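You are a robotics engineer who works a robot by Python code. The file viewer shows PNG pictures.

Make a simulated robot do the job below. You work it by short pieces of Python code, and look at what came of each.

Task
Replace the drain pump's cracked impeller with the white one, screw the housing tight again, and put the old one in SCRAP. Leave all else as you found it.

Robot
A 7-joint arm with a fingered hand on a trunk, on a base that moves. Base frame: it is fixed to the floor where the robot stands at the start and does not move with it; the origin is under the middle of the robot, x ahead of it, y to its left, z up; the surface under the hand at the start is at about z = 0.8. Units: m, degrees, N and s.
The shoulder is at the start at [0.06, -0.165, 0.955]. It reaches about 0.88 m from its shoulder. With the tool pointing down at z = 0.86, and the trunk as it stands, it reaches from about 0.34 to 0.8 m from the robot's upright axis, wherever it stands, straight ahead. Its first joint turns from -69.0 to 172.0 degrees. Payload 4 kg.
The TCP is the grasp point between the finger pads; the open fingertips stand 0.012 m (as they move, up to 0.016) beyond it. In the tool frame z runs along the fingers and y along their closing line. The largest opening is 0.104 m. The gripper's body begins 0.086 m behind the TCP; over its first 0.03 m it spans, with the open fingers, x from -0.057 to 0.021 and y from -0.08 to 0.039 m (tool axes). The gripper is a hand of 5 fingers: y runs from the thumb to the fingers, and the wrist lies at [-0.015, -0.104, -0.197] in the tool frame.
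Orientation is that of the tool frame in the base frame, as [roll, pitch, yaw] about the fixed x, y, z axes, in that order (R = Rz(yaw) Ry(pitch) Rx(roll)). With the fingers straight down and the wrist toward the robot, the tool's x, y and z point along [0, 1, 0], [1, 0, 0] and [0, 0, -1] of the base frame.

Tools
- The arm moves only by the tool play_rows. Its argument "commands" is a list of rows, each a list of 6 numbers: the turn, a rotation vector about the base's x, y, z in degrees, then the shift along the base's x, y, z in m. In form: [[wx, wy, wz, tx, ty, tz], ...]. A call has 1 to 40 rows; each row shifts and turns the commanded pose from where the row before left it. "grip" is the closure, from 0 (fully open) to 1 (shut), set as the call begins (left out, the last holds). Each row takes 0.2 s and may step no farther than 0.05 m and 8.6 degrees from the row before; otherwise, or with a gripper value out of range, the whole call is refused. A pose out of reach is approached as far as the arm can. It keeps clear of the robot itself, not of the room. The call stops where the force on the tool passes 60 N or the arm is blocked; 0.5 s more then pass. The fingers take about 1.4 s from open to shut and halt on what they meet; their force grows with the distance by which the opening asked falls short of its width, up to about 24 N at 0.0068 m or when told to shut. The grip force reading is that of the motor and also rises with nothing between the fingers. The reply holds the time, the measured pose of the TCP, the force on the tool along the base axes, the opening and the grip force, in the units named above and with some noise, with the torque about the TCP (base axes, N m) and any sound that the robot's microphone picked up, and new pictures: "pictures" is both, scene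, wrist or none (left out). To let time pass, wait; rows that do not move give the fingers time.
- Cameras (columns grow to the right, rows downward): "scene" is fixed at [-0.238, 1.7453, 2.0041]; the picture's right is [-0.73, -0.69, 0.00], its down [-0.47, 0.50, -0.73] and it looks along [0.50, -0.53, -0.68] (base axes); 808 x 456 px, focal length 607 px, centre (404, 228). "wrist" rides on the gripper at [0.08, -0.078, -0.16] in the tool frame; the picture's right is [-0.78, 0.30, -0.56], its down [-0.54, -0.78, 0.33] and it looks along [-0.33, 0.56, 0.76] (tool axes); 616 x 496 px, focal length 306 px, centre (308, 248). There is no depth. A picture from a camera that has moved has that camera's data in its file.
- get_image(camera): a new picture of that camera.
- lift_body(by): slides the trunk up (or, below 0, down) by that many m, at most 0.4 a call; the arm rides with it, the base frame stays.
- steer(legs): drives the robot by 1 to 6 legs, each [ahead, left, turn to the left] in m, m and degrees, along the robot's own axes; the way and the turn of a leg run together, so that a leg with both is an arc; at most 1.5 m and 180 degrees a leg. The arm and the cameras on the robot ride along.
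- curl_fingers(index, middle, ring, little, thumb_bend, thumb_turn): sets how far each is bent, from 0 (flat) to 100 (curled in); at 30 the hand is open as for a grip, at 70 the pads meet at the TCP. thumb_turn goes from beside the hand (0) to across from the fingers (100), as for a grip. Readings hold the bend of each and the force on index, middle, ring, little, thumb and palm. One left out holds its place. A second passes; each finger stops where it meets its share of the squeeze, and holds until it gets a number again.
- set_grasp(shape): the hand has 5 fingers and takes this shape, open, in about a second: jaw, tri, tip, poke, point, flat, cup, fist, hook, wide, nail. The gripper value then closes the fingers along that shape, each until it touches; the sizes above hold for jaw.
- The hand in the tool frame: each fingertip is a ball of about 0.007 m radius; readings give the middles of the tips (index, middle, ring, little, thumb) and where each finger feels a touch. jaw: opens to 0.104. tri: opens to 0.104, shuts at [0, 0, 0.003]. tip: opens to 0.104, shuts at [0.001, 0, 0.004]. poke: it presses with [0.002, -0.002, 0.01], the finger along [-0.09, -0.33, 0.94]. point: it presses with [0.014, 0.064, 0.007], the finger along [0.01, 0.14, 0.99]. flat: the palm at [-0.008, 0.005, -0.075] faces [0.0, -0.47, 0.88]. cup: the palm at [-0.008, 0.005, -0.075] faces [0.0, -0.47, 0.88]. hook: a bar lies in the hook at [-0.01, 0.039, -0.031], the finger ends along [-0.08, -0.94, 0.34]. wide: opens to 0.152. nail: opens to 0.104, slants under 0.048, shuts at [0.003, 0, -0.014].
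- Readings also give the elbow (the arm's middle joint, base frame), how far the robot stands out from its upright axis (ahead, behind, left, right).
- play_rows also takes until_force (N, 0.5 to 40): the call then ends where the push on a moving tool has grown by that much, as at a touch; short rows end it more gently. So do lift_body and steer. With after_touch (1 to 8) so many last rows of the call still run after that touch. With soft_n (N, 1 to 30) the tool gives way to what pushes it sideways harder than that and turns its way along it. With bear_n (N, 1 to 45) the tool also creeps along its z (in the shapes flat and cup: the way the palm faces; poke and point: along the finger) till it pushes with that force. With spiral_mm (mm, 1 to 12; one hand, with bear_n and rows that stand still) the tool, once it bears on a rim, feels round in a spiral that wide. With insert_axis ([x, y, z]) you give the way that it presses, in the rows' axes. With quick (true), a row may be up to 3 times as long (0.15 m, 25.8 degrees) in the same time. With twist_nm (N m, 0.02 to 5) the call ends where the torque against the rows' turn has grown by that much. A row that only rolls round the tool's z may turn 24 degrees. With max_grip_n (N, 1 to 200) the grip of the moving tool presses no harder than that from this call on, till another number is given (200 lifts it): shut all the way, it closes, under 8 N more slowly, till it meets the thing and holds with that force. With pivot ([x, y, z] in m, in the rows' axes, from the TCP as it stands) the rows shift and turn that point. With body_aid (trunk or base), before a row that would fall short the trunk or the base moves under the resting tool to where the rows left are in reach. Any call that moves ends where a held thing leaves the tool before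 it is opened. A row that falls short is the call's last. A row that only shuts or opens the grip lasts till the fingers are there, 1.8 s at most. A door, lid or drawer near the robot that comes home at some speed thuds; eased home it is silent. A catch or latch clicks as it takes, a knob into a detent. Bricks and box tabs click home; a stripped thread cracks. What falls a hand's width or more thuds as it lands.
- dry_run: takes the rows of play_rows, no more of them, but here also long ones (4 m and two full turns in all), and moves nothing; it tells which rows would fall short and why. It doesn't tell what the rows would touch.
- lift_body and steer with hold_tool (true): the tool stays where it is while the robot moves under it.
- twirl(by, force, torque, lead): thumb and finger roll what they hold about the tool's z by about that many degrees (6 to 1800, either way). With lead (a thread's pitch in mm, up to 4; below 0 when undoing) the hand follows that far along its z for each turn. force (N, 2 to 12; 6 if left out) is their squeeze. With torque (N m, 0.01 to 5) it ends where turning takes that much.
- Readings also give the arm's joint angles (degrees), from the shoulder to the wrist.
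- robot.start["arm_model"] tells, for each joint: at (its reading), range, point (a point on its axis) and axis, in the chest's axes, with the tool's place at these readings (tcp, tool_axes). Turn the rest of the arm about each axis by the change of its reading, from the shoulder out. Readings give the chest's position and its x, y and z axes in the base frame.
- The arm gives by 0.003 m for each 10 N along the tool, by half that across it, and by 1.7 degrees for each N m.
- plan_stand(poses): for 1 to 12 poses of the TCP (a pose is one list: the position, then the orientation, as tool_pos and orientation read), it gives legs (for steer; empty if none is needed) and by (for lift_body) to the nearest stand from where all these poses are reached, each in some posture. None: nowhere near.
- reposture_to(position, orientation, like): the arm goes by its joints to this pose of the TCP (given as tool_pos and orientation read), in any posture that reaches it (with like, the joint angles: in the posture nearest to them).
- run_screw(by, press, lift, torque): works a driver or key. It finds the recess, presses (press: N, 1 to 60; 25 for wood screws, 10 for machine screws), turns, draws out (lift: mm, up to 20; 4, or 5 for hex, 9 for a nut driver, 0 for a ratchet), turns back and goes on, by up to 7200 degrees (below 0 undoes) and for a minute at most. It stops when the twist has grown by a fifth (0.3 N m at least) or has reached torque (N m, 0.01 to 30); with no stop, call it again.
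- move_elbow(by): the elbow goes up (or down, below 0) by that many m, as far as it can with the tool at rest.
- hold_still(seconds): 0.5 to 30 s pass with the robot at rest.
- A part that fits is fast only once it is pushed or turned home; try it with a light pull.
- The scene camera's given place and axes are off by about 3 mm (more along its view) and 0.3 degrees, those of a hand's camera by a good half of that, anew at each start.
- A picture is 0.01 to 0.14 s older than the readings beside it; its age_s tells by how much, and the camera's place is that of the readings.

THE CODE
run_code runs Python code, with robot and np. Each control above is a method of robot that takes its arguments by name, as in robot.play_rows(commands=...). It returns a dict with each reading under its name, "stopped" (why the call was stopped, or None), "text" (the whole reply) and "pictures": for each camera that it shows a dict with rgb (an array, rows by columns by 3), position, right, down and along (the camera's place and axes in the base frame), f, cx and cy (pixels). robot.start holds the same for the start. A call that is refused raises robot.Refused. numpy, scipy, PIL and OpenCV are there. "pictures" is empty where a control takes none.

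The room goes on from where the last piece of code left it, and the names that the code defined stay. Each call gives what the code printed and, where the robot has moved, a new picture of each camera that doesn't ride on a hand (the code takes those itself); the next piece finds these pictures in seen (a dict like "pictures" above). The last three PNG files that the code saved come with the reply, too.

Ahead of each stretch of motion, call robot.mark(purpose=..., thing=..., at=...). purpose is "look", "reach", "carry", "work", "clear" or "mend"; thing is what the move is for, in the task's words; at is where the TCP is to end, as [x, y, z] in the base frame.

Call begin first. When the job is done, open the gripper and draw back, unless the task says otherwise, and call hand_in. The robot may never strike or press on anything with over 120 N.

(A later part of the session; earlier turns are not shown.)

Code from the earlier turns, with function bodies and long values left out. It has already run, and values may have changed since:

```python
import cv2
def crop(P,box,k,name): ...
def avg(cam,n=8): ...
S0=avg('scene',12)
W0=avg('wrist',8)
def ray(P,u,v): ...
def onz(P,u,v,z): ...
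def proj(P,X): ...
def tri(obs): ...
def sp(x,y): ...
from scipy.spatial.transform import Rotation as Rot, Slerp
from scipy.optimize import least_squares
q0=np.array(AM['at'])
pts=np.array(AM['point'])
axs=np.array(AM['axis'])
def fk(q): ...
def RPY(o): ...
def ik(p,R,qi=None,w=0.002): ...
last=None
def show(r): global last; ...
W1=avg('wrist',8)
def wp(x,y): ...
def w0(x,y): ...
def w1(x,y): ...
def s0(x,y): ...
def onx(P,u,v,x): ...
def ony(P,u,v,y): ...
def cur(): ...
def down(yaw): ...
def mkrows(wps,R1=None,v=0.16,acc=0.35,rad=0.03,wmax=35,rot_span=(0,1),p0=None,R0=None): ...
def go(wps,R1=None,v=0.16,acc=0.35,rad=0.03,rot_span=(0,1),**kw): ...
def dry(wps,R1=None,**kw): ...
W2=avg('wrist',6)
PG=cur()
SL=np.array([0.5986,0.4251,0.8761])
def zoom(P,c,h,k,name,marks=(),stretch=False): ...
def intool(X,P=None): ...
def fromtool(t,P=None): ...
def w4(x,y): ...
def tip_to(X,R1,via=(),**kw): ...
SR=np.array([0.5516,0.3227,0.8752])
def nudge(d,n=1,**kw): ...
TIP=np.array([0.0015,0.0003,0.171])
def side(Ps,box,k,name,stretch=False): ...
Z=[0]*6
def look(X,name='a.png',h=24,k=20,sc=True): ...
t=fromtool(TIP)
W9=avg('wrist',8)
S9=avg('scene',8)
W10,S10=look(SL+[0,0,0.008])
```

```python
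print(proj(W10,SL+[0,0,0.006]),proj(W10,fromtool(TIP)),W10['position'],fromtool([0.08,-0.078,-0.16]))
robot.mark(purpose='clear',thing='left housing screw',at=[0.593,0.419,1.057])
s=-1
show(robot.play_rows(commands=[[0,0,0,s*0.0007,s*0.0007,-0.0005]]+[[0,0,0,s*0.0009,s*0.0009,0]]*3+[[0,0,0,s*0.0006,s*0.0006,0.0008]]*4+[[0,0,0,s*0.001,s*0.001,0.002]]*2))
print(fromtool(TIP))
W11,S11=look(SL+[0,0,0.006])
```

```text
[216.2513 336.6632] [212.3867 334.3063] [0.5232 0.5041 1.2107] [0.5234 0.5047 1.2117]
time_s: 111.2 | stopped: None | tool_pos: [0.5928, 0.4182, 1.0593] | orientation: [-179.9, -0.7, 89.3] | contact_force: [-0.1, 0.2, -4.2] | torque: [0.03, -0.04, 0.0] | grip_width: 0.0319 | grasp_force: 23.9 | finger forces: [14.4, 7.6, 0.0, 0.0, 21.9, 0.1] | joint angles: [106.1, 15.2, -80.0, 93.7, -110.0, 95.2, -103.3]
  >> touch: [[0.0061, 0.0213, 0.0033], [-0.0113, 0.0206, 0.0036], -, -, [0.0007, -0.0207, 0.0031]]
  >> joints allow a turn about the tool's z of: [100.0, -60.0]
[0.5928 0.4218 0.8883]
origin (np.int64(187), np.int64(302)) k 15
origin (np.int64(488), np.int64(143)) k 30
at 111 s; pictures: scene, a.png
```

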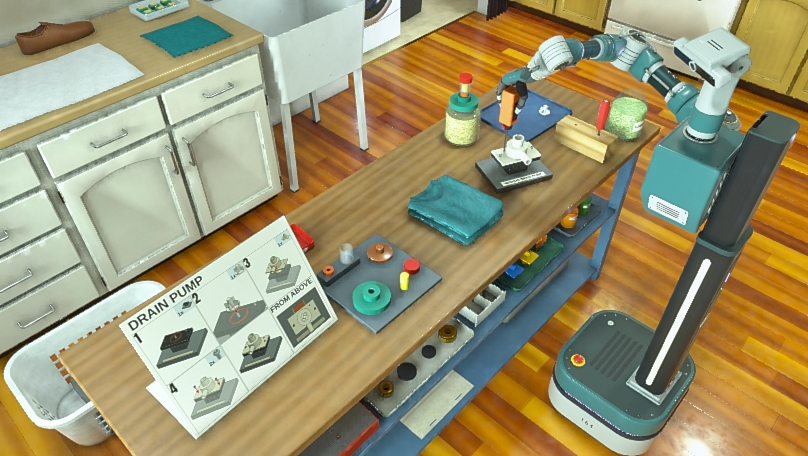

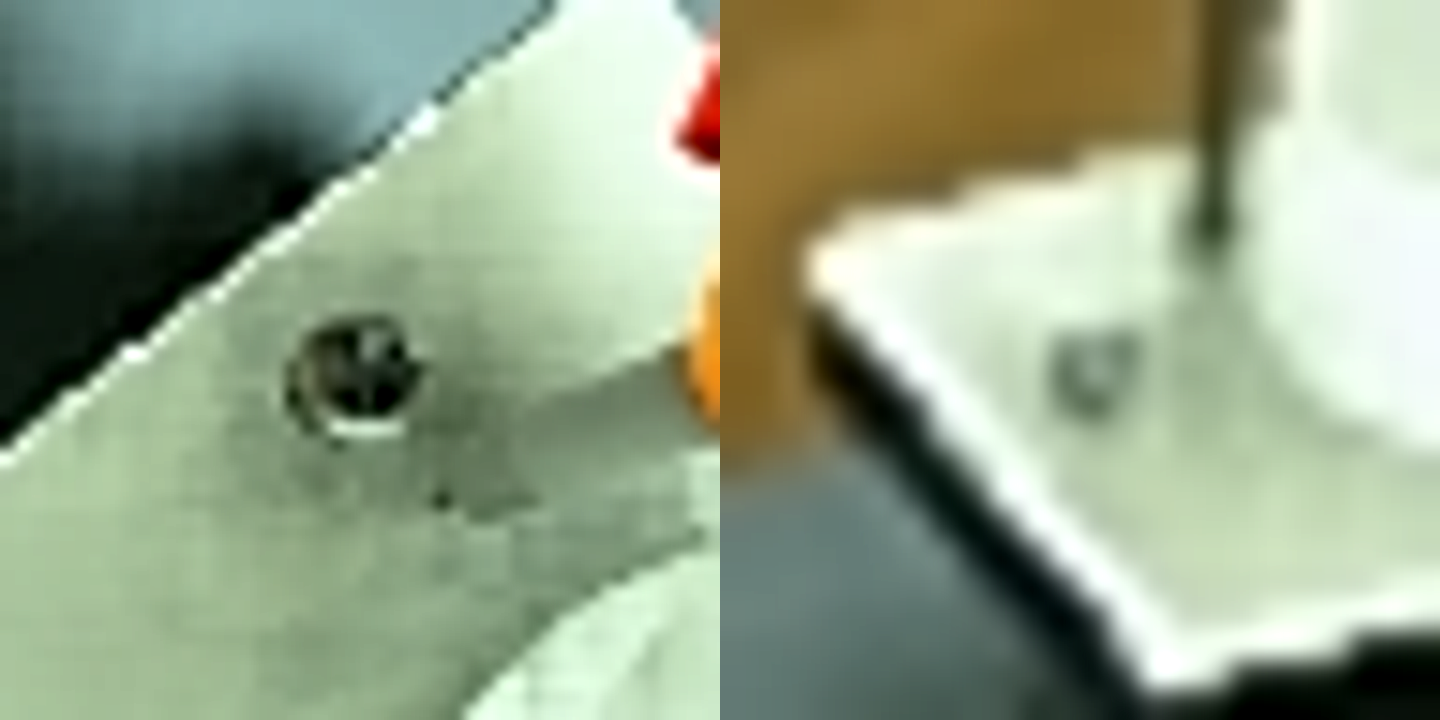

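```python
print('tip at pick',fromtool(TIP,PG))
TIP=np.array([0.0,0.0005,0.171])
HOLE=np.array([0.5300,0.0905,0.861])
robot.mark(purpose='carry',thing='electric screwdriver back to its block',at=[0.529,0.091,0.971])
t=fromtool(TIP)
tip_to(HOLE+[0,0,0.014],down(89),via=[[t[0],t[1],0.965],[0.56,0.30,0.965],[HOLE[0],HOLE[1],0.92]],v=0.18,rad=0.04)
print(fromtool(TIP))
W12=avg('wrist',8); S12=avg('scene',8); P12=cur()
za=zoom(W12,proj(W12,HOLE)+[5,-2],24,20,'a.png',stretch=True,marks=[HOLE,fromtool(TIP),fromtool(TIP-[0,0,0.04])])
zb=zoom(S12,proj(S12,HOLE)+[1,-6],16,30,'b.png',stretch=True,marks=[HOLE,fromtool(TIP),fromtool(TIP-[0,0,0.04])])
```

```text
tip at pick [0.5284 0.0942 0.7992]
time_s: 114.6 | stopped: None | tool_pos: [0.5287, 0.0902, 1.043] | orientation: [-179.6, 0.1, 89.4] | contact_force: [0.3, -0.3, -3.3] | torque: [-0.03, 0.01, 0.01] | grip_width: 0.0319 | grasp_force: 24.1 | finger forces: [14.1, 7.3, 0.0, 0.0, 21.4, 0.0] | joint angles: [99.1, 69.4, -70.0, 119.0, -101.6, 89.7, -131.7]
  >> touch: [[0.0062, 0.0205, 0.0037], [-0.0104, 0.0219, 0.0048], -, -, [-0.0002, -0.0211, 0.0032]]
  >> joints allow a turn about the tool's z of: [320.0, -30.0]
[0.528  0.0899 0.872 ]
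a.png origin (191, 309) k 20
b.png origin (561, 103) k 30
at 115 s; pictures: scene, a.png, b.png
```

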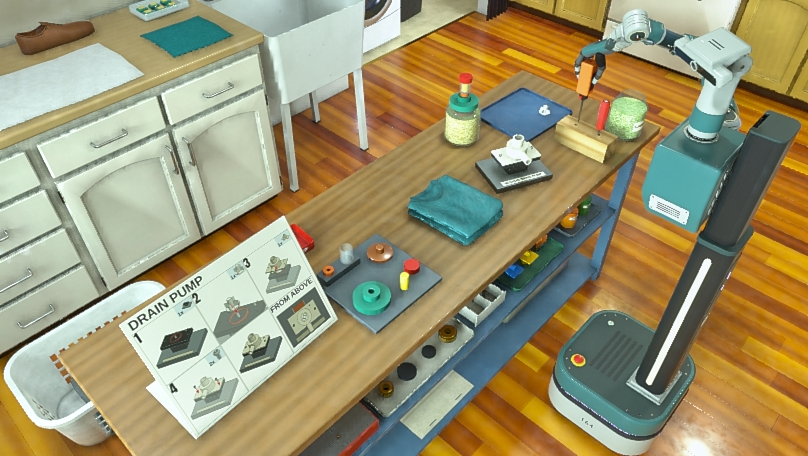

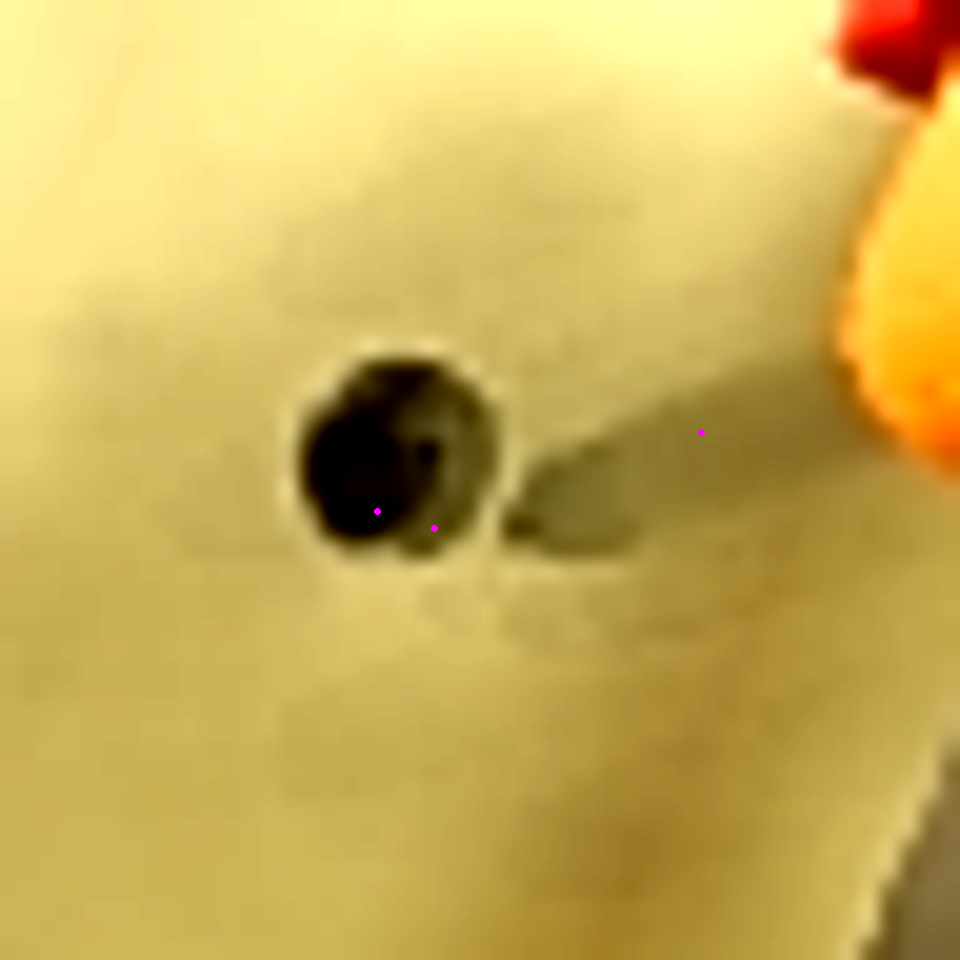

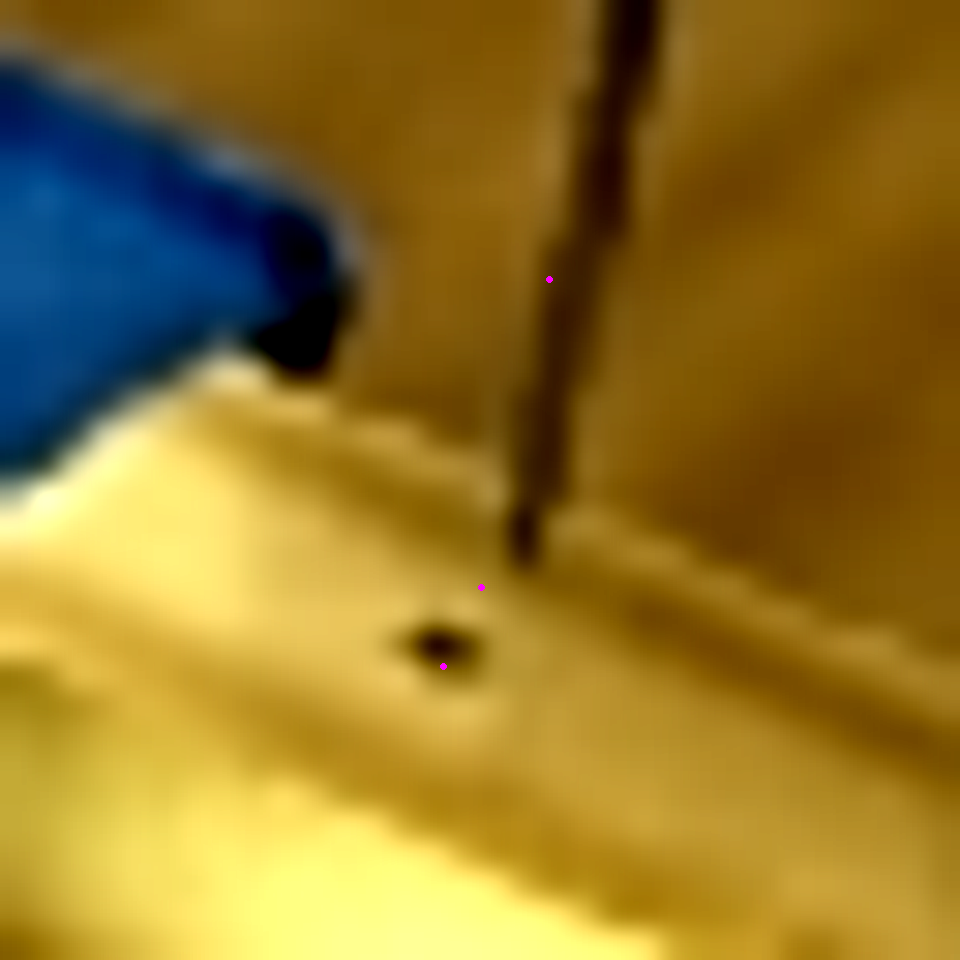

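```python
h,e=tri([za(400,457),zb(438,646)]); print('hole',h,e)
t,e=tri([za(495,535),zb(520,575)]); print('tip',t,e,intool(t))
print('hole on z', onz(*za(400,457),0.860), 'tip on z',onz(*za(495,535),0.8715))
```

```text
hole [0.5318 0.091  0.8633] [array([-0.1,  0.7]), array([-0.2, -0. ])]
tip [0.5272 0.0866 0.873 ] [array([-0.2,  1.6]), array([-0.5, -0.1])] [-0.0034 -0.0002  0.1701]
hole on z [0.5333 0.0905 0.86  ] tip on z [0.5292 0.0867 0.8715]
at 115 s; pictures: none, as the robot has not moved
```

```python
HOLE=h.copy()
rows=[[0,0,0,0.0022,0.002,-0.002],[0,0,0,0.0022,0.002,-0.002],[0,0,0,0,0,-0.004]]+[[0,0,0,0,0,-0.01]]*7
show(robot.play_rows(commands=rows,until_force=3))
Wx=avg('wrist',2); crop(Wx,(150,200,450,450),3,'w.png')
```

```text
time_s: 118.8 | stopped: stopped in row 10: the force on the tool changed by as much as was asked; the commanded pose now lies on the row's line, as far along as the tool got | tool_pos: [0.5327, 0.093, 0.9699] | orientation: [-179.8, 0.1, 88.8] | contact_force: [0.5, -0.5, -3.8] | torque: [-0.05, 0.04, 0.0] | grip_width: 0.0319 | grasp_force: 24.1 | finger forces: [14.0, 7.2, 0.1, 0.1, 21.8, 0.1] | joint angles: [90.1, 72.2, -73.7, 123.9, -110.3, 81.1, -127.4]
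  >> touch: [[0.0062, 0.0213, 0.0041], [-0.0107, 0.0216, 0.0039], -, -, [-0.0006, -0.0212, 0.0022]]
  >> joints allow a turn about the tool's z of: [320.0, -30.0]
  >> stopped in row 10: the force on the tool changed by as much as was asked; the commanded pose now lies on the row's line, as far along as the tool got
at 119 s; pictures: scene, w.png
```

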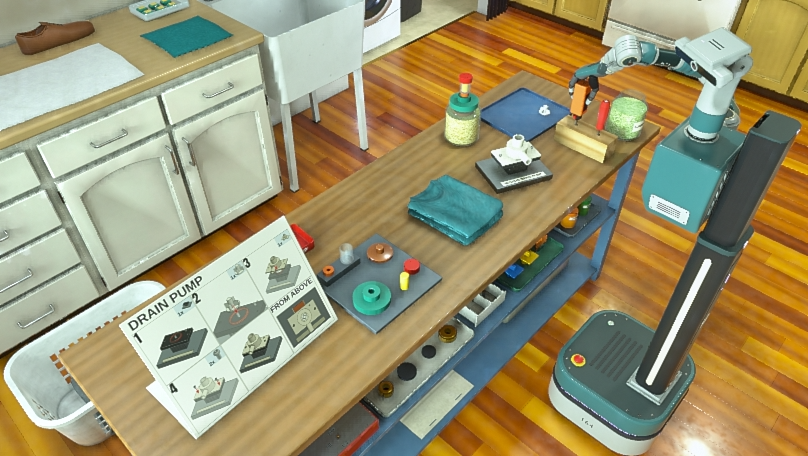

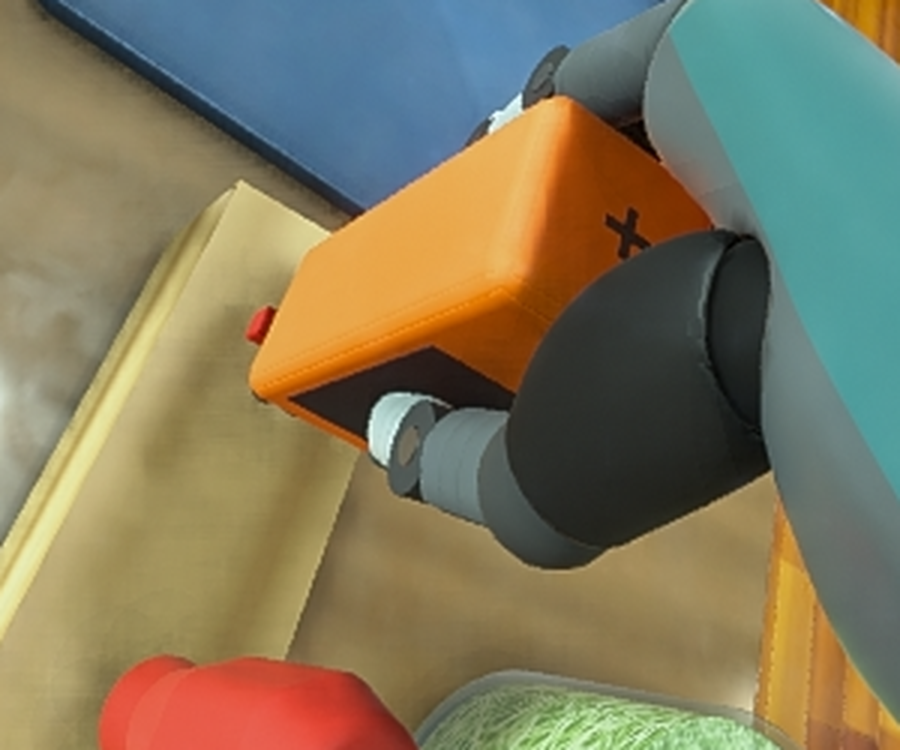

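```python
C=np.array([0.5751,0.3739])
robot.mark(purpose='clear',thing='electric screwdriver',at=[0.532,0.093,1.05])
show(robot.play_rows(commands=[Z],grip=0.38))
p,R=cur()
robot.mark(purpose='reach',thing='pump housing',at=[0.575,0.376,0.922])
go([[p[0],p[1],1.065],[0.55,0.22,1.065],[C[0],C[1]+0.002,1.0],[C[0],C[1]+0.002,0.965]],down(89),v=0.2,rad=0.025)
W13=avg('wrist',8); S13=avg('scene',8); P13=cur()
crop(W13,(0,0,616,496),2,'w.png')
za=zoom(W13,proj(W13,[*C,0.88]),100,5,'a.png')
```

```text
time_s: 120.3 | stopped: None | tool_pos: [0.5331, 0.0926, 0.9702] | orientation: [179.9, 0.0, 88.9] | contact_force: [0.3, 0.4, -0.2] | torque: [-0.02, -0.02, -0.04] | grip_width: 0.0646 | grasp_force: 0.1 | finger forces: [0.0, 0.1, 0.1, 0.0, 0.0, 0.1] | joint angles: [90.1, 72.3, -73.7, 123.9, -110.5, 80.9, -127.4]
  >> mean force: [-0.13, 0.06, -0.7]
  >> joints allow a turn about the tool's z of: [320.0, -30.0]
time_s: 123.5 | stopped: None | tool_pos: [0.5762, 0.376, 0.9624] | orientation: [-179.8, 0.1, 89.1] | contact_force: [-0.3, -0.4, -0.2] | torque: [0.01, -0.01, -0.04] | grip_width: 0.0651 | grasp_force: 0.1 | finger forces: [0.0, 0.0, 0.0, 0.0, 0.1, 0.0] | joint angles: [94.3, 23.1, -81.8, 107.0, -120.2, 94.1, -98.6]
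  >> joints allow a turn about the tool's z of: [300.0, -60.0]
a.png origin (152, 225) k 5
at 124 s; pictures: scene, w.png, a.png
```

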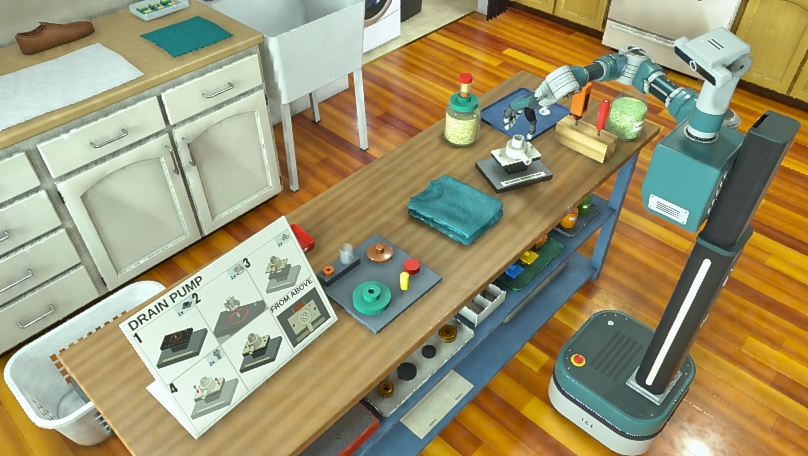

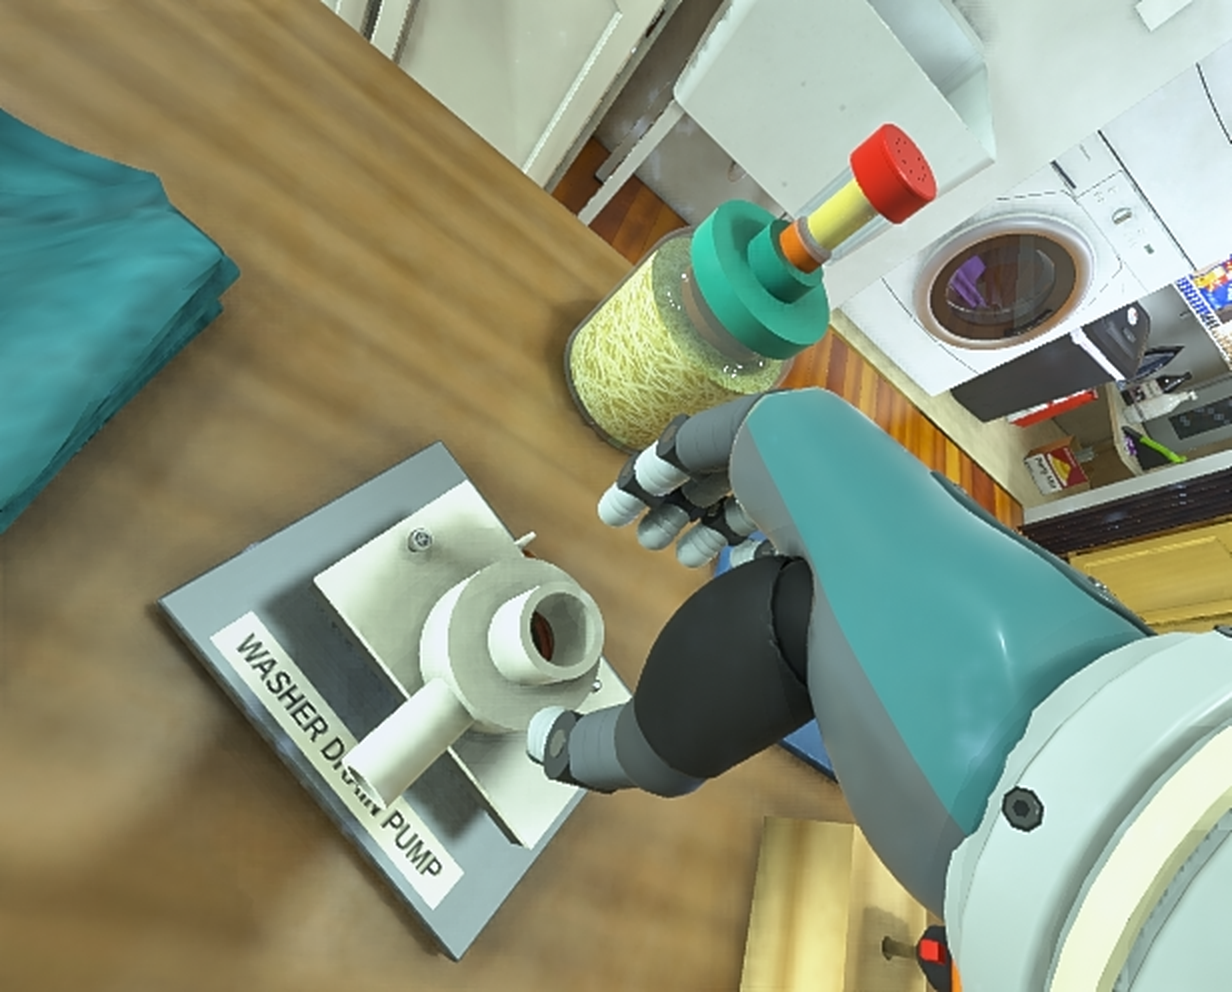

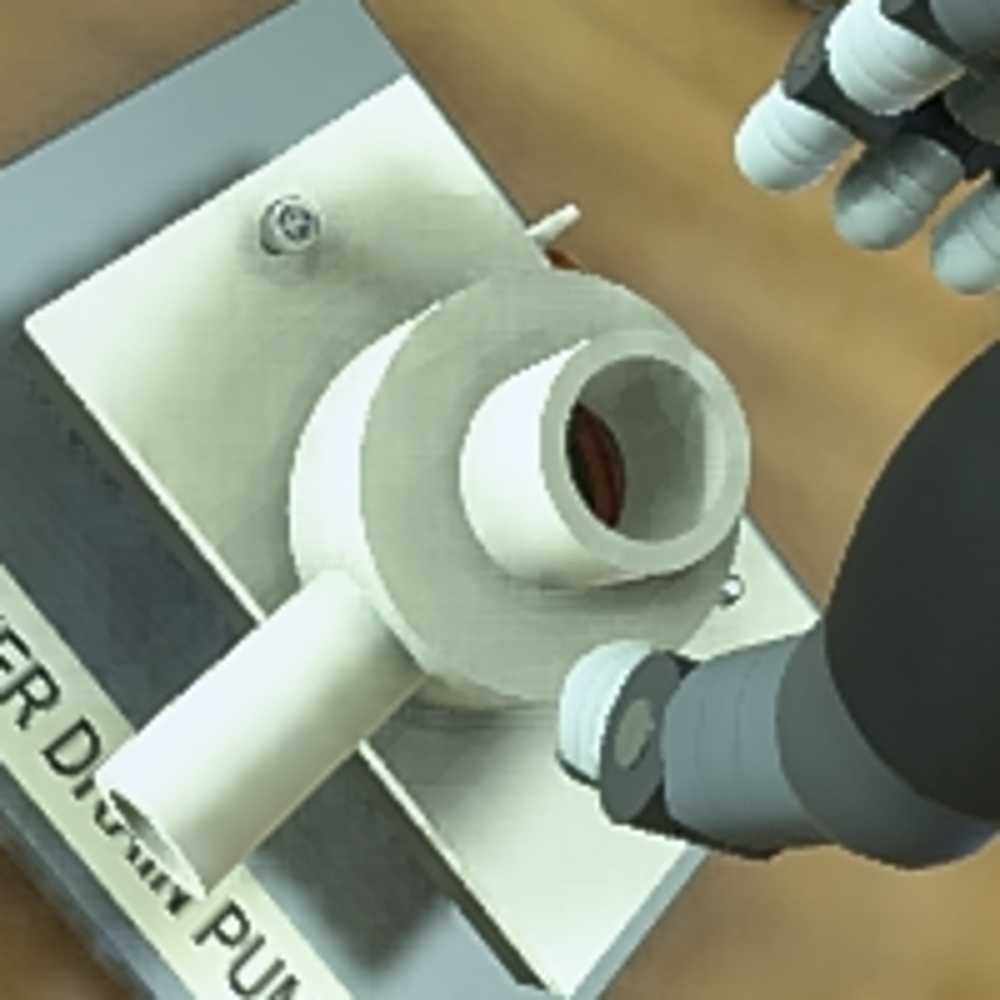

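```python
print('inlet',tri([za(645,455),(W1,*wp(630,425)),w4(233,387)]))
print('screwL',tri([za(296,220),(W11,187+363/15,302+365/15),(S11,500.5,155.3)]))
print('BL',tri([za(408,74),(W1,*wp(527,100)),w4(105,65)]))
print('FL',tri([za(24,321),(W1,*wp(132,313))]))
def circ(P,c,r,z,n=60):
    a=np.linspace(0,2*np.pi,n); return proj(P,np.c_[c[0]+r*np.cos(a),c[1]+r*np.sin(a),np.full(n,z)])
def fitcirc(obs,x0):
    def f(x):
        out=[]
        for P,u,v in obs:
            X=onz(P,u,v,x[2]); out.append(np.hypot(X[0]-x[0],X[1]-x[1])-x[3])
        return np.array(out)*1000
    s=least_squares(f,x0,x_scale=0.001); return s.x,np.round(s.fun,2)
obs=[za(*p) for p in [(362,500),(390,368),(470,288),(540,268),(420,660),(500,695),(720,600),(620,290)]]+[(W1,*wp(*p)) for p in [(392,470),(440,335),(580,275),(785,450),(740,570),(590,640),(450,600)]]
print('dome top',fitcirc(obs,[*C,0.905,0.03]))
obs=[za(*p) for p in [(540,440),(640,328),(750,460),(640,577),(570,355),(720,545)]]+[(W1,*wp(*p)) for p in [(522,425),(635,325),(739,425),(625,523)]]
print('inlet top',fitcirc(obs,[*C,0.93,0.016]))
```

```text
inlet (array([0.5754, 0.3742, 0.9305]), [array([ 0.3, -0.9]), array([-0.4,  0.1]), array([0.2, 0.5])])
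screwL (array([0.5992, 0.4248, 0.8804]), [array([0.1, 2.3]), array([-0.5, -0.3]), array([-0.5, -0.3])])
BL (array([0.6402, 0.4198, 0.8719]), [array([ 0. , -0.2]), array([-0.2,  0. ]), array([0.2, 0.1])])
FL (array([0.571 , 0.4525, 0.8647]), [array([ 0.1, -0.2]), array([-0.1,  0.2])])
dome top (array([0.5757, 0.374 , 0.9043, 0.033 ]), array([-0.48, -0.49, -0.09,  0.36,  1.76,  0.07,  0.02, -0.53, -0.8 ,
        0.65,  0.3 ,  0.26, -0.05, -0.86, -0.13]))
inlet top (array([0.5764, 0.3735, 0.9295, 0.0173]), array([-0.16,  0.07, -0.16,  0.66,  0.35,  0.25, -0.12, -0.21,  0.05,
       -0.72]))
at 124 s; pictures: none, as the robot has not moved
```

```python
C=np.array([0.5757,0.374])
go([[C[0],C[1]+0.0025,0.9215]],down(89),v=0.06)
show(robot.play_rows(commands=[Z],grip=1.0))
W14=avg('wrist',8); S14=avg('scene',4); PH=cur(); print(last['fingertips'])
robot.mark(purpose='carry',thing='pump housing',at=[0.745,0.122,0.85])
show(robot.play_rows(commands=[[0,0,0,0,0,0.003]]*5+[Z,Z],until_force=7))
W15=avg('wrist',8); S15=avg('scene',8)
side([W14,W15],(150,220,350,450),3,'a.png')
side([S14,S15],(480,115,555,185),10,'b.png')
```

```text
time_s: 125.0 | stopped: None | tool_pos: [0.5745, 0.3787, 0.921] | orientation: [-179.8, 0.1, 89.1] | contact_force: [0.1, 0.1, 0.4] | torque: [0.01, 0.02, 0.02] | grip_width: 0.0651 | grasp_force: 0.1 | finger forces: [0.1, 0.1, 0.1, 0.0, 0.1, 0.0] | joint angles: [90.8, 23.6, -84.9, 108.5, -124.4, 91.6, -96.3]
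  >> joints allow a turn about the tool's z of: [300.0, -60.0]
time_s: 126.2 | stopped: None | tool_pos: [0.5759, 0.3763, 0.9235] | orientation: [-180.0, 0.0, 89.2] | contact_force: [2.1, 0.3, 3.2] | torque: [0.02, -0.12, -0.03] | grip_width: 0.0447 | grasp_force: 4.5 | finger forces: [3.8, 0.1, 0.0, 0.0, 0.0, 0.0] | joint angles: [90.9, 23.6, -84.8, 108.4, -124.5, 91.6, -96.4]
  >> mean force: [0.36, 0.17, 0.9]
  >> touch: [[0.0045, 0.0278, 0.0113], -, -, -, -]
  >> joints allow a turn about the tool's z of: [300.0, -60.0]
[[0.0059, 0.0289, 0.005], [-0.011, 0.0304, 0.0038], [-0.0267, 0.0233, 0.0007], [-0.042, 0.0303, -0.0118], [0.0001, -0.0333, 0.0033]]
time_s: 127.7 | stopped: None | tool_pos: [0.5751, 0.3773, 0.9377] | orientation: [-179.9, 0.0, 89.2] | contact_force: [-0.2, 0.2, -2.1] | torque: [0.03, 0.02, -0.01] | grip_width: 0.0386 | grasp_force: 24.1 | finger forces: [12.5, 7.4, 0.0, 0.0, 19.0, 0.0] | joint angles: [92.3, 23.5, -83.7, 108.2, -122.8, 92.6, -97.0]
  >> mean force: [-0.04, -0.11, -0.92]
  >> touch: [[0.0026, 0.0296, 0.0119], [-0.007, 0.0288, 0.0123], -, -, [-0.0051, -0.0344, 0.0109]]
  >> joints allow a turn about the tool's z of: [300.0, -60.0]
at 128 s; pictures: scene, a.png, b.png
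```

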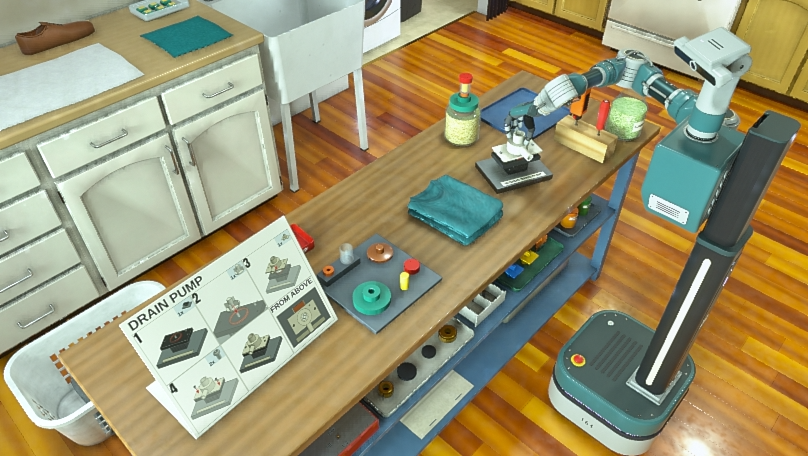

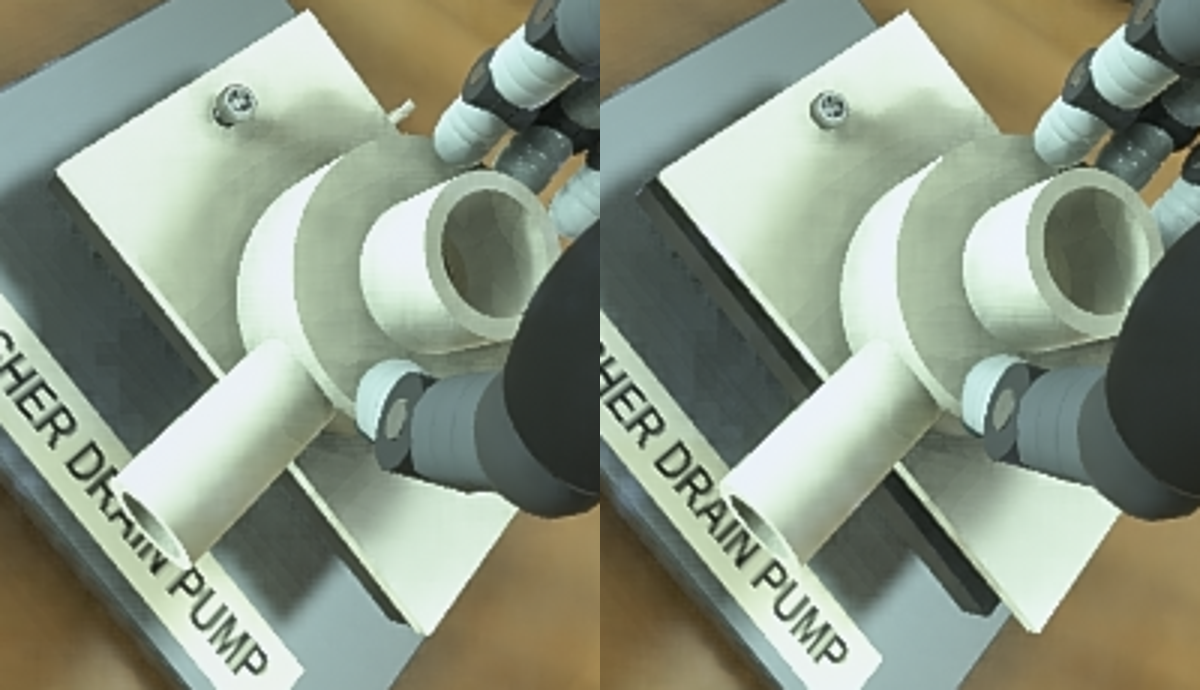

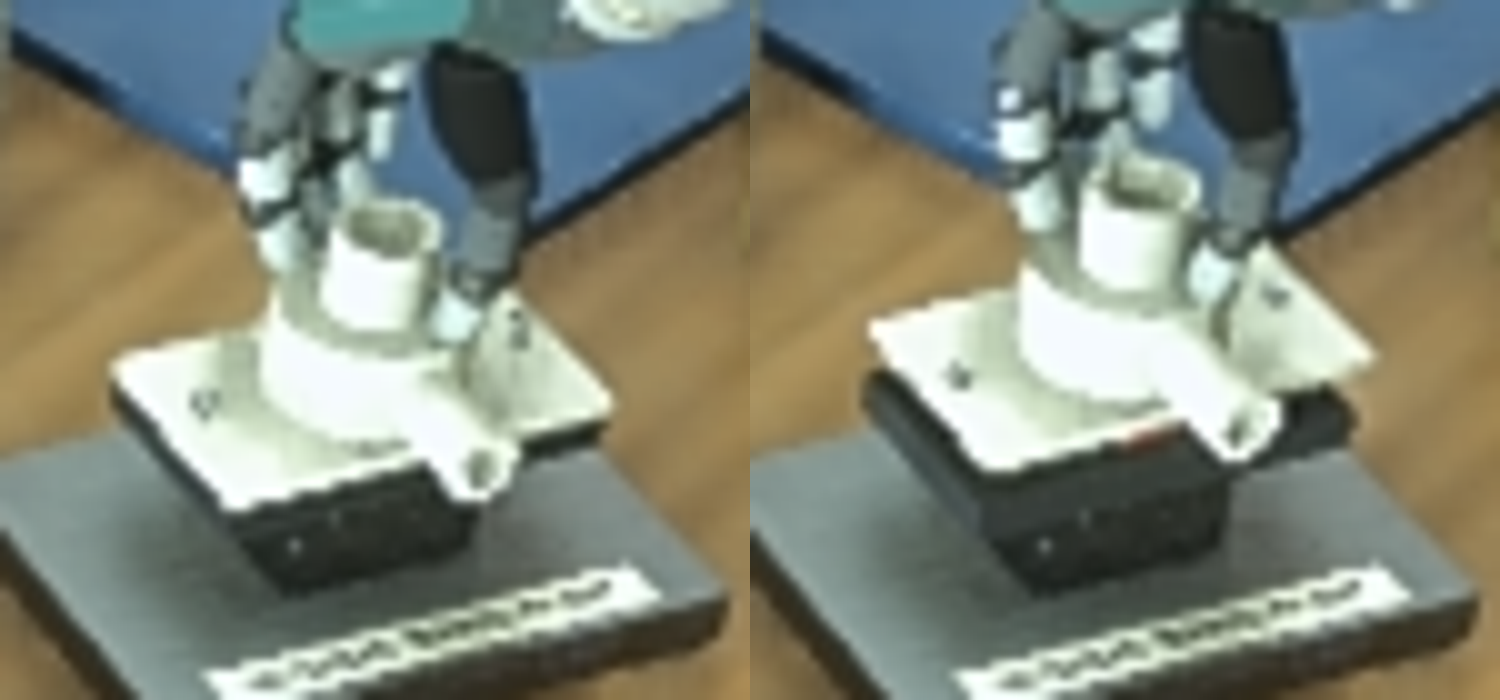

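```python
print(last['text'])
r=show(robot.hold_still(seconds=1.5)); print(r['fingertips'])
W16=avg('wrist',8)
side([W15,W16],(230,240,350,390),6,'a.png')
a=cv2.cvtColor(W15['rgb'],cv2.COLOR_RGB2GRAY).astype(np.float32); b=cv2.cvtColor(W16['rgb'],cv2.COLOR_RGB2GRAY).astype(np.float32)
for box in [(285,272,335,325),(215,244,240,270),(188,340,250,400)]:
    print(cv2.phaseCorrelate(a[box[1]:box[3],box[0]:box[2]],b[box[1]:box[3],box[0]:box[2]]))
```

```text
time_s: 127.7
tool_pos: [0.5751, 0.3773, 0.9377]
orientation: [-179.9, 0.0, 89.2]
contact_force: [-0.2, 0.2, -2.1]
mean force: [-0.04, -0.11, -0.92]
torque: [0.03, 0.02, -0.01]
grip_width: 0.0386
grasp_force: 24.1
shape: jaw
bend: [53.0, 52.0, 59.0, 58.0, 55.0, 100.0]
finger forces: [12.5, 7.4, 0.0, 0.0, 19.0, 0.0]
fingertips: [[0.0055, 0.0291, 0.0038], [-0.011, 0.0304, 0.0038], [-0.0269, 0.0219, 0.0011], [-0.0419, 0.0246, -0.0126], [-0.0005, -0.0313, 0.0031]]
touch: [[0.0026, 0.0296, 0.0119], [-0.007, 0.0288, 0.0123], -, -, [-0.0051, -0.0344, 0.0109]]
joint angles: [92.3, 23.5, -83.7, 108.2, -122.8, 92.6, -97.0]
elbow: [0.4207, 0.0515, 1.1004]
joints allow a turn about the tool's z of: [300.0, -60.0]
trunk travel left (down, up): [-0.579, 0.331]
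robot x, y, heading: [0.0418, 0.3342, -0.1]
stands out: [0.599, 0.24, 0.24, 0.345]
chest position: [0.0425, 0.3323, 1.0841]
chest axes: [[1.0, 0.0, -0.0029], [0.0, 1.0, 0.0015], [0.0029, -0.0015, 1.0]]
time_s: 129.2 | stopped: None | tool_pos: [0.575, 0.3774, 0.9375] | orientation: [-179.9, 0.0, 89.2] | contact_force: [0.0, -1.0, -0.6] | torque: [0.02, 0.05, 0.03] | grip_width: 0.0386 | grasp_force: 24.1 | finger forces: [12.4, 7.4, 0.1, 0.0, 19.0, 0.0] | joint angles: [92.3, 23.5, -83.8, 108.2, -122.8, 92.5, -96.9]
  >> mean force: [-0.1, 0.03, -0.89]
  >> touch: [[0.0029, 0.0304, 0.0118], [-0.0066, 0.0293, 0.0119], -, -, [-0.0045, -0.0337, 0.0111]]
[[0.0055, 0.0291, 0.0038], [-0.011, 0.0304, 0.0038], [-0.0269, 0.0219, 0.0011], [-0.0419, 0.0246, -0.0126], [-0.0005, -0.0313, 0.0031]]
((0.005609142180386328, -0.009359336935396811), 0.9982088683269642)
((0.49914628495543667, 0.4750233455737565), 0.986856520264237)
((0.020676957538587004, 0.006695204151210277), 1.0144469459851584)
at 129 s; pictures: scene, a.png
```

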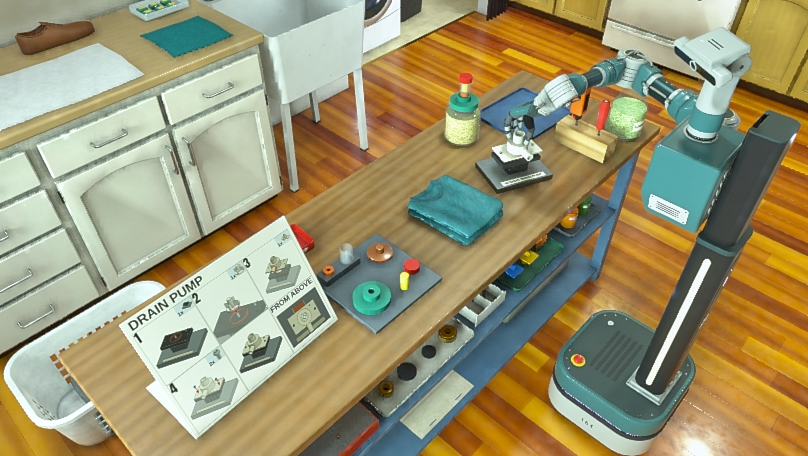

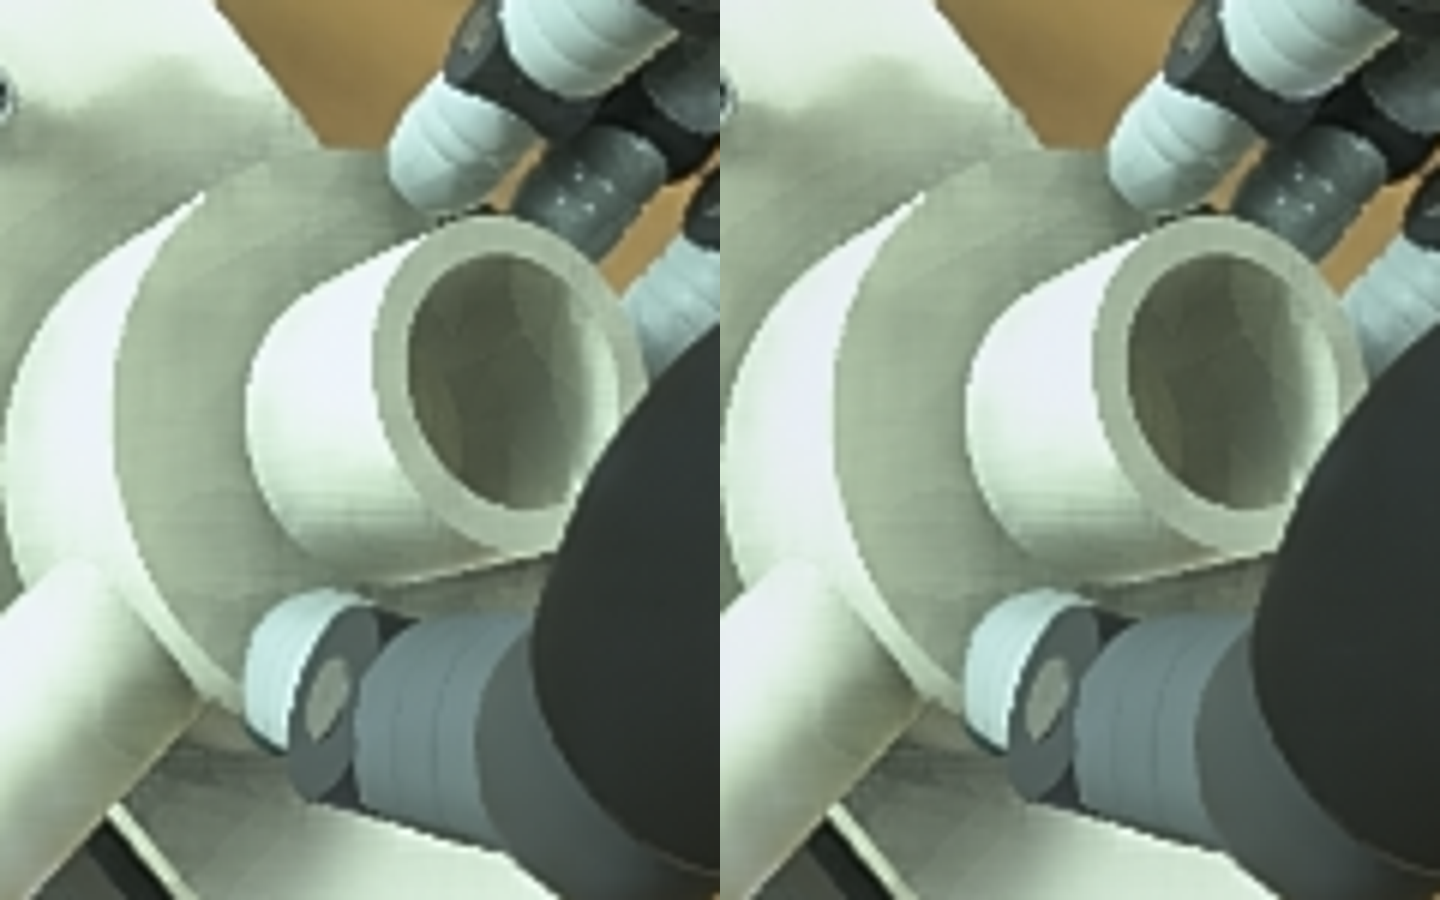

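```python
def chain(q):
    R=np.eye(3);t=np.zeros(3);P=[]
    for i in range(7):
        P.append(R@pts[i]+t)
        Ri=Rot.from_rotvec(axs[i]/np.linalg.norm(axs[i])*np.radians(q[i]-q0[i])).as_matrix()
        t=R@(pts[i]-Ri@pts[i])+t;R=R@Ri
    return np.array(P)
def track(targets,q=None,chest=None):
    q=np.array(last['joint angles'],float) if q is None else q.copy()
    ch=np.array(last['chest position']) if chest is None else np.array(chest)
    out=[]
    for p1,R1 in targets:
        p0,R0=fk(q); p1=np.array(p1)-ch; sl=Slerp([0,1],Rot.from_matrix([R0,R1.as_matrix()]))
        for s in np.linspace(0,1,21)[1:]:
            p=p0+(p1-p0)*s;R=sl(s).as_matrix()
            for it in range(2):
                pp,RR=fk(q); e=np.r_[p-pp,0.3*Rot.from_matrix(R@RR.T).as_rotvec()]
                J=np.zeros((6,7))
                for j in range(7):
                    d=q.copy();d[j]+=0.1;a,b=fk(d);J[:,j]=np.r_[a-pp,0.3*Rot.from_matrix(b@RR.T).as_rotvec()]/0.1
                q=q+np.linalg.pinv(J)@e
        out.append((q.copy(),chain(q)+ch))
    return out
def segd(a,b,c,d):
    s=np.linspace(0,1,40)[:,None]; A=a+(b-a)*s; B=c+(d-c)*s
    return np.linalg.norm(A[:,None]-B[None],axis=2).min()
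dA,dB=np.array([0.531,0.091,0.9]),np.array([0.531,0.091,1.005])
for xy,yaw in [((0.745,0.122),89),((0.745,0.122),114),((0.77,0.125),114),((0.76,0.125),125),((0.703,0.006),89),((0.703,0.006),100)]:
    z=0.857 if xy[1]>0.1 else 0.82
    q,P=track([([*xy,0.96],down(yaw)),([*xy,z],down(yaw))])[-1]
    print(xy,yaw,q.round(0),'elbow',P[3],'wrist',P[5],'d',round(segd(P[3],P[5],dA,dB),3))
dry([[0.575,0.377,0.97],[0.76,0.124,0.96],[0.76,0.124,0.857]],down(114))
print('jar2',tri([(W0,437/2,890/2),(S0,430+1010/5,60+180/5)]))
```

```text
(0.745, 0.122) 89 [  83.   43.  -83.   76. -118.   60. -140.] elbow [ 0.3608 -0.0481  1.0537] wrist [0.6403 0.1088 1.0542] d 0.062
(0.745, 0.122) 114 [  80.   43.  -78.   69.  -99.   55. -179.] elbow [ 0.3573 -0.0508  1.045 ] wrist [0.6557 0.0658 1.0542] d 0.083
(0.77, 0.125) 114 [  81.   39.  -77.   61.  -98.   55. -184.] elbow [ 0.3752 -0.0277  1.0441] wrist [0.6807 0.0688 1.0542] d 0.08
(0.76, 0.125) 125 [  80.   39.  -75.   59.  -90.   58. -200.] elbow [ 0.3735 -0.0293  1.0405] wrist [0.6831 0.0529 1.0543] d 0.087
(0.703, 0.006) 89 [  78.   58.  -83.   80. -113.   52. -150.] elbow [ 0.2951 -0.1075  1.045 ] wrist [ 0.5983 -0.0072  1.0172] d 0.115
(0.703, 0.006) 100 [  77.   58.  -81.   76. -103.   49. -169.] elbow [ 0.2937 -0.1081  1.0421] wrist [ 0.6028 -0.0269  1.0172] d 0.133
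would fall short: row 13, 14, 15 (row 13: joint 7 at its end (1 is at the shoulder); short by 0.018 m and 1.0 degrees; another posture of the arm reaches the last pose; with body_aid the robot looks for a place from which the rows are in reach)
fingertips at the last pose, as now bent (base frame): [[0.784, 0.141, 0.853], [0.792, 0.126, 0.853], [0.791, 0.108, 0.856], [0.8, 0.095, 0.869], [0.732, 0.11, 0.854]]
jar2 (array([ 0.4309, -0.0518,  0.9516]), [array([0.3, 7.5]), array([-1.8,  0.1])])
at 129 s; pictures: scene
```

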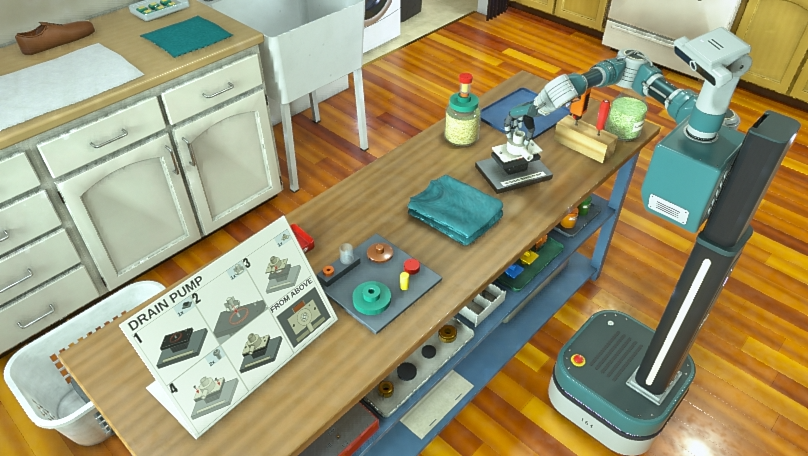

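```python
ch=np.array(last['chest position'])
for dz in [0.06,0.10,0.14]:
  for xy,yaw in [((0.745,0.115),89),((0.745,0.115),100),((0.703,0.006),89),((0.5757,0.376),89)]:
    z={0.115:0.857,0.006:0.82,0.376:0.89}[xy[1]]
    q,P=track([([*xy,0.96],down(yaw)),([*xy,z],down(yaw))],chest=ch+[0,0,dz])[-1]
    print(dz,xy,yaw,q.round(0),'elbow',P[3],'d',round(segd(P[3],P[5],dA,dB),3))
print([onz(S0,*p,0.83).round(3) for p in [(446,175),(503,202),(467,240),(408,208)]])
print([onz(S0,*p,0.83).round(3) for p in [(294,224),(314,239),(304,249)]],[onz(S0,*p,0.8).round(3) for p in [(314,246),(304,253),(338,319),(196.5,439),(146,387)]])
```

```text
0.06 (0.745, 0.115) 89 [  78.   43.  -86.   74. -121.   54. -139.] elbow [ 0.3585 -0.0464  1.0912] d 0.073
0.06 (0.745, 0.115) 100 [  77.   43.  -84.   72. -112.   50. -156.] elbow [ 0.3548 -0.0502  1.0886] d 0.081
0.06 (0.703, 0.006) 89 [  73.   56.  -86.   76. -116.   45. -149.] elbow [ 0.2995 -0.1009  1.0858] d 0.115
0.06 (0.5757, 0.376) 89 [  83.   24.  -92.  108. -135.   85.  -93.] elbow [0.4156 0.0475 1.1037] d 0.143
0.1 (0.745, 0.115) 89 [  75.   41.  -87.   71. -123.   49. -137.] elbow [ 0.3597 -0.0405  1.1158] d 0.079
0.1 (0.745, 0.115) 100 [  74.   42.  -86.   69. -113.   45. -156.] elbow [ 0.3562 -0.0441  1.1137] d 0.086
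0.1 (0.703, 0.006) 89 [  70.   54.  -88.   73. -117.   40. -147.] elbow [ 0.3045 -0.0937  1.1118] d 0.115
0.1 (0.5757, 0.376) 89 [  79.   24.  -94.  106. -139.   82.  -91.] elbow [0.4131 0.0496 1.1232] d 0.155
0.14 (0.745, 0.115) 89 [  72.   39.  -89.   68. -125.   45. -136.] elbow [ 0.3618 -0.0319  1.1397] d 0.084
0.14 (0.745, 0.115) 100 [  71.   40.  -88.   65. -114.   40. -156.] elbow [ 0.3586 -0.0354  1.1382] d 0.09
0.14 (0.703, 0.006) 89 [  67.   51.  -90.   69. -118.   35. -147.] elbow [ 0.3107 -0.0838  1.1363] d 0.115
0.14 (0.5757, 0.376) 89 [  76.   23.  -97.  103. -143.   79.  -90.] elbow [0.4097 0.0531 1.1429] d 0.168
[array([0.696, 0.566, 0.83 ]), array([0.489, 0.549, 0.83 ]), array([0.464, 0.748, 0.83 ]), array([0.675, 0.762, 0.83 ])]
[array([0.864, 1.036, 0.83 ]), array([0.776, 1.037, 0.83 ]), array([0.766, 1.081, 0.83 ])] [array([0.78 , 1.037, 0.8  ]), array([0.779, 1.075, 0.8  ]), array([0.538, 1.165, 0.8  ]), array([0.517, 1.587, 0.8  ]), array([0.709, 1.596, 0.8  ])]
at 129 s; pictures: none, as the robot has not moved
```

```python
print('base',[onz(W1,u/2,v/2,0.812).round(4) for u,v in [(302,850),(488,679),(326,461),(84,578)]])
print('block',onz(W13,766/2,817/2,0.80),onz(W2,184/2,930/2,0.863),onz(W2,415/2,557/2,0.863))
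print('FL corner etc from W14/W13',tri([za(24,321),(W14,150+55/3,220+168/3),(W1,*wp(132,313))]))
HP=np.array([0.462,0.213])
for xy in [HP]:
    for q,P in track([([*xy,0.96],down(89)),([*xy,0.855],down(89))]): print(q.round(0),P[3],P[5],segd(P[3],P[5],dA,dB),segd(P[3],P[5],dA-[.083,0,0],dB-[.083,0,.02]))
dry([[0.575,0.377,0.975],[*HP,0.965],[*HP,0.853]],down(89))
```

```text
base [array([0.4667, 0.3159, 0.812 ]), array([0.6017, 0.253 , 0.812 ]), array([0.6863, 0.432 , 0.812 ]), array([0.5503, 0.4965, 0.812 ])]
block [0.5816 0.1327 0.8   ] [0.4035 0.1346 0.863 ] [0.5847 0.1258 0.863 ]
FL corner etc from W14/W13 (array([0.5698, 0.4519, 0.8707]), [array([ 1.2, -0.2]), array([-1.1,  0.3]), array([-0.2,  0. ])])
[  94.   58.  -77.  139. -113.   93. -101.] [ 0.2949 -0.1098  1.1025] [0.3573 0.1998 1.1572] 0.23605003941028285 0.1899386687973873
[  80.   59.  -87.  141. -134.   85.  -96.] [ 0.2884 -0.1133  1.0544] [0.3573 0.1998 1.0522] 0.19884000973011928 0.1309517605406372
every row is in reach
fingertips at the last pose, as now bent (base frame): [[0.491, 0.218, 0.849], [0.492, 0.201, 0.849], [0.483, 0.185, 0.852], [0.486, 0.17, 0.865], [0.431, 0.212, 0.85]]
at 129 s; pictures: scene
```

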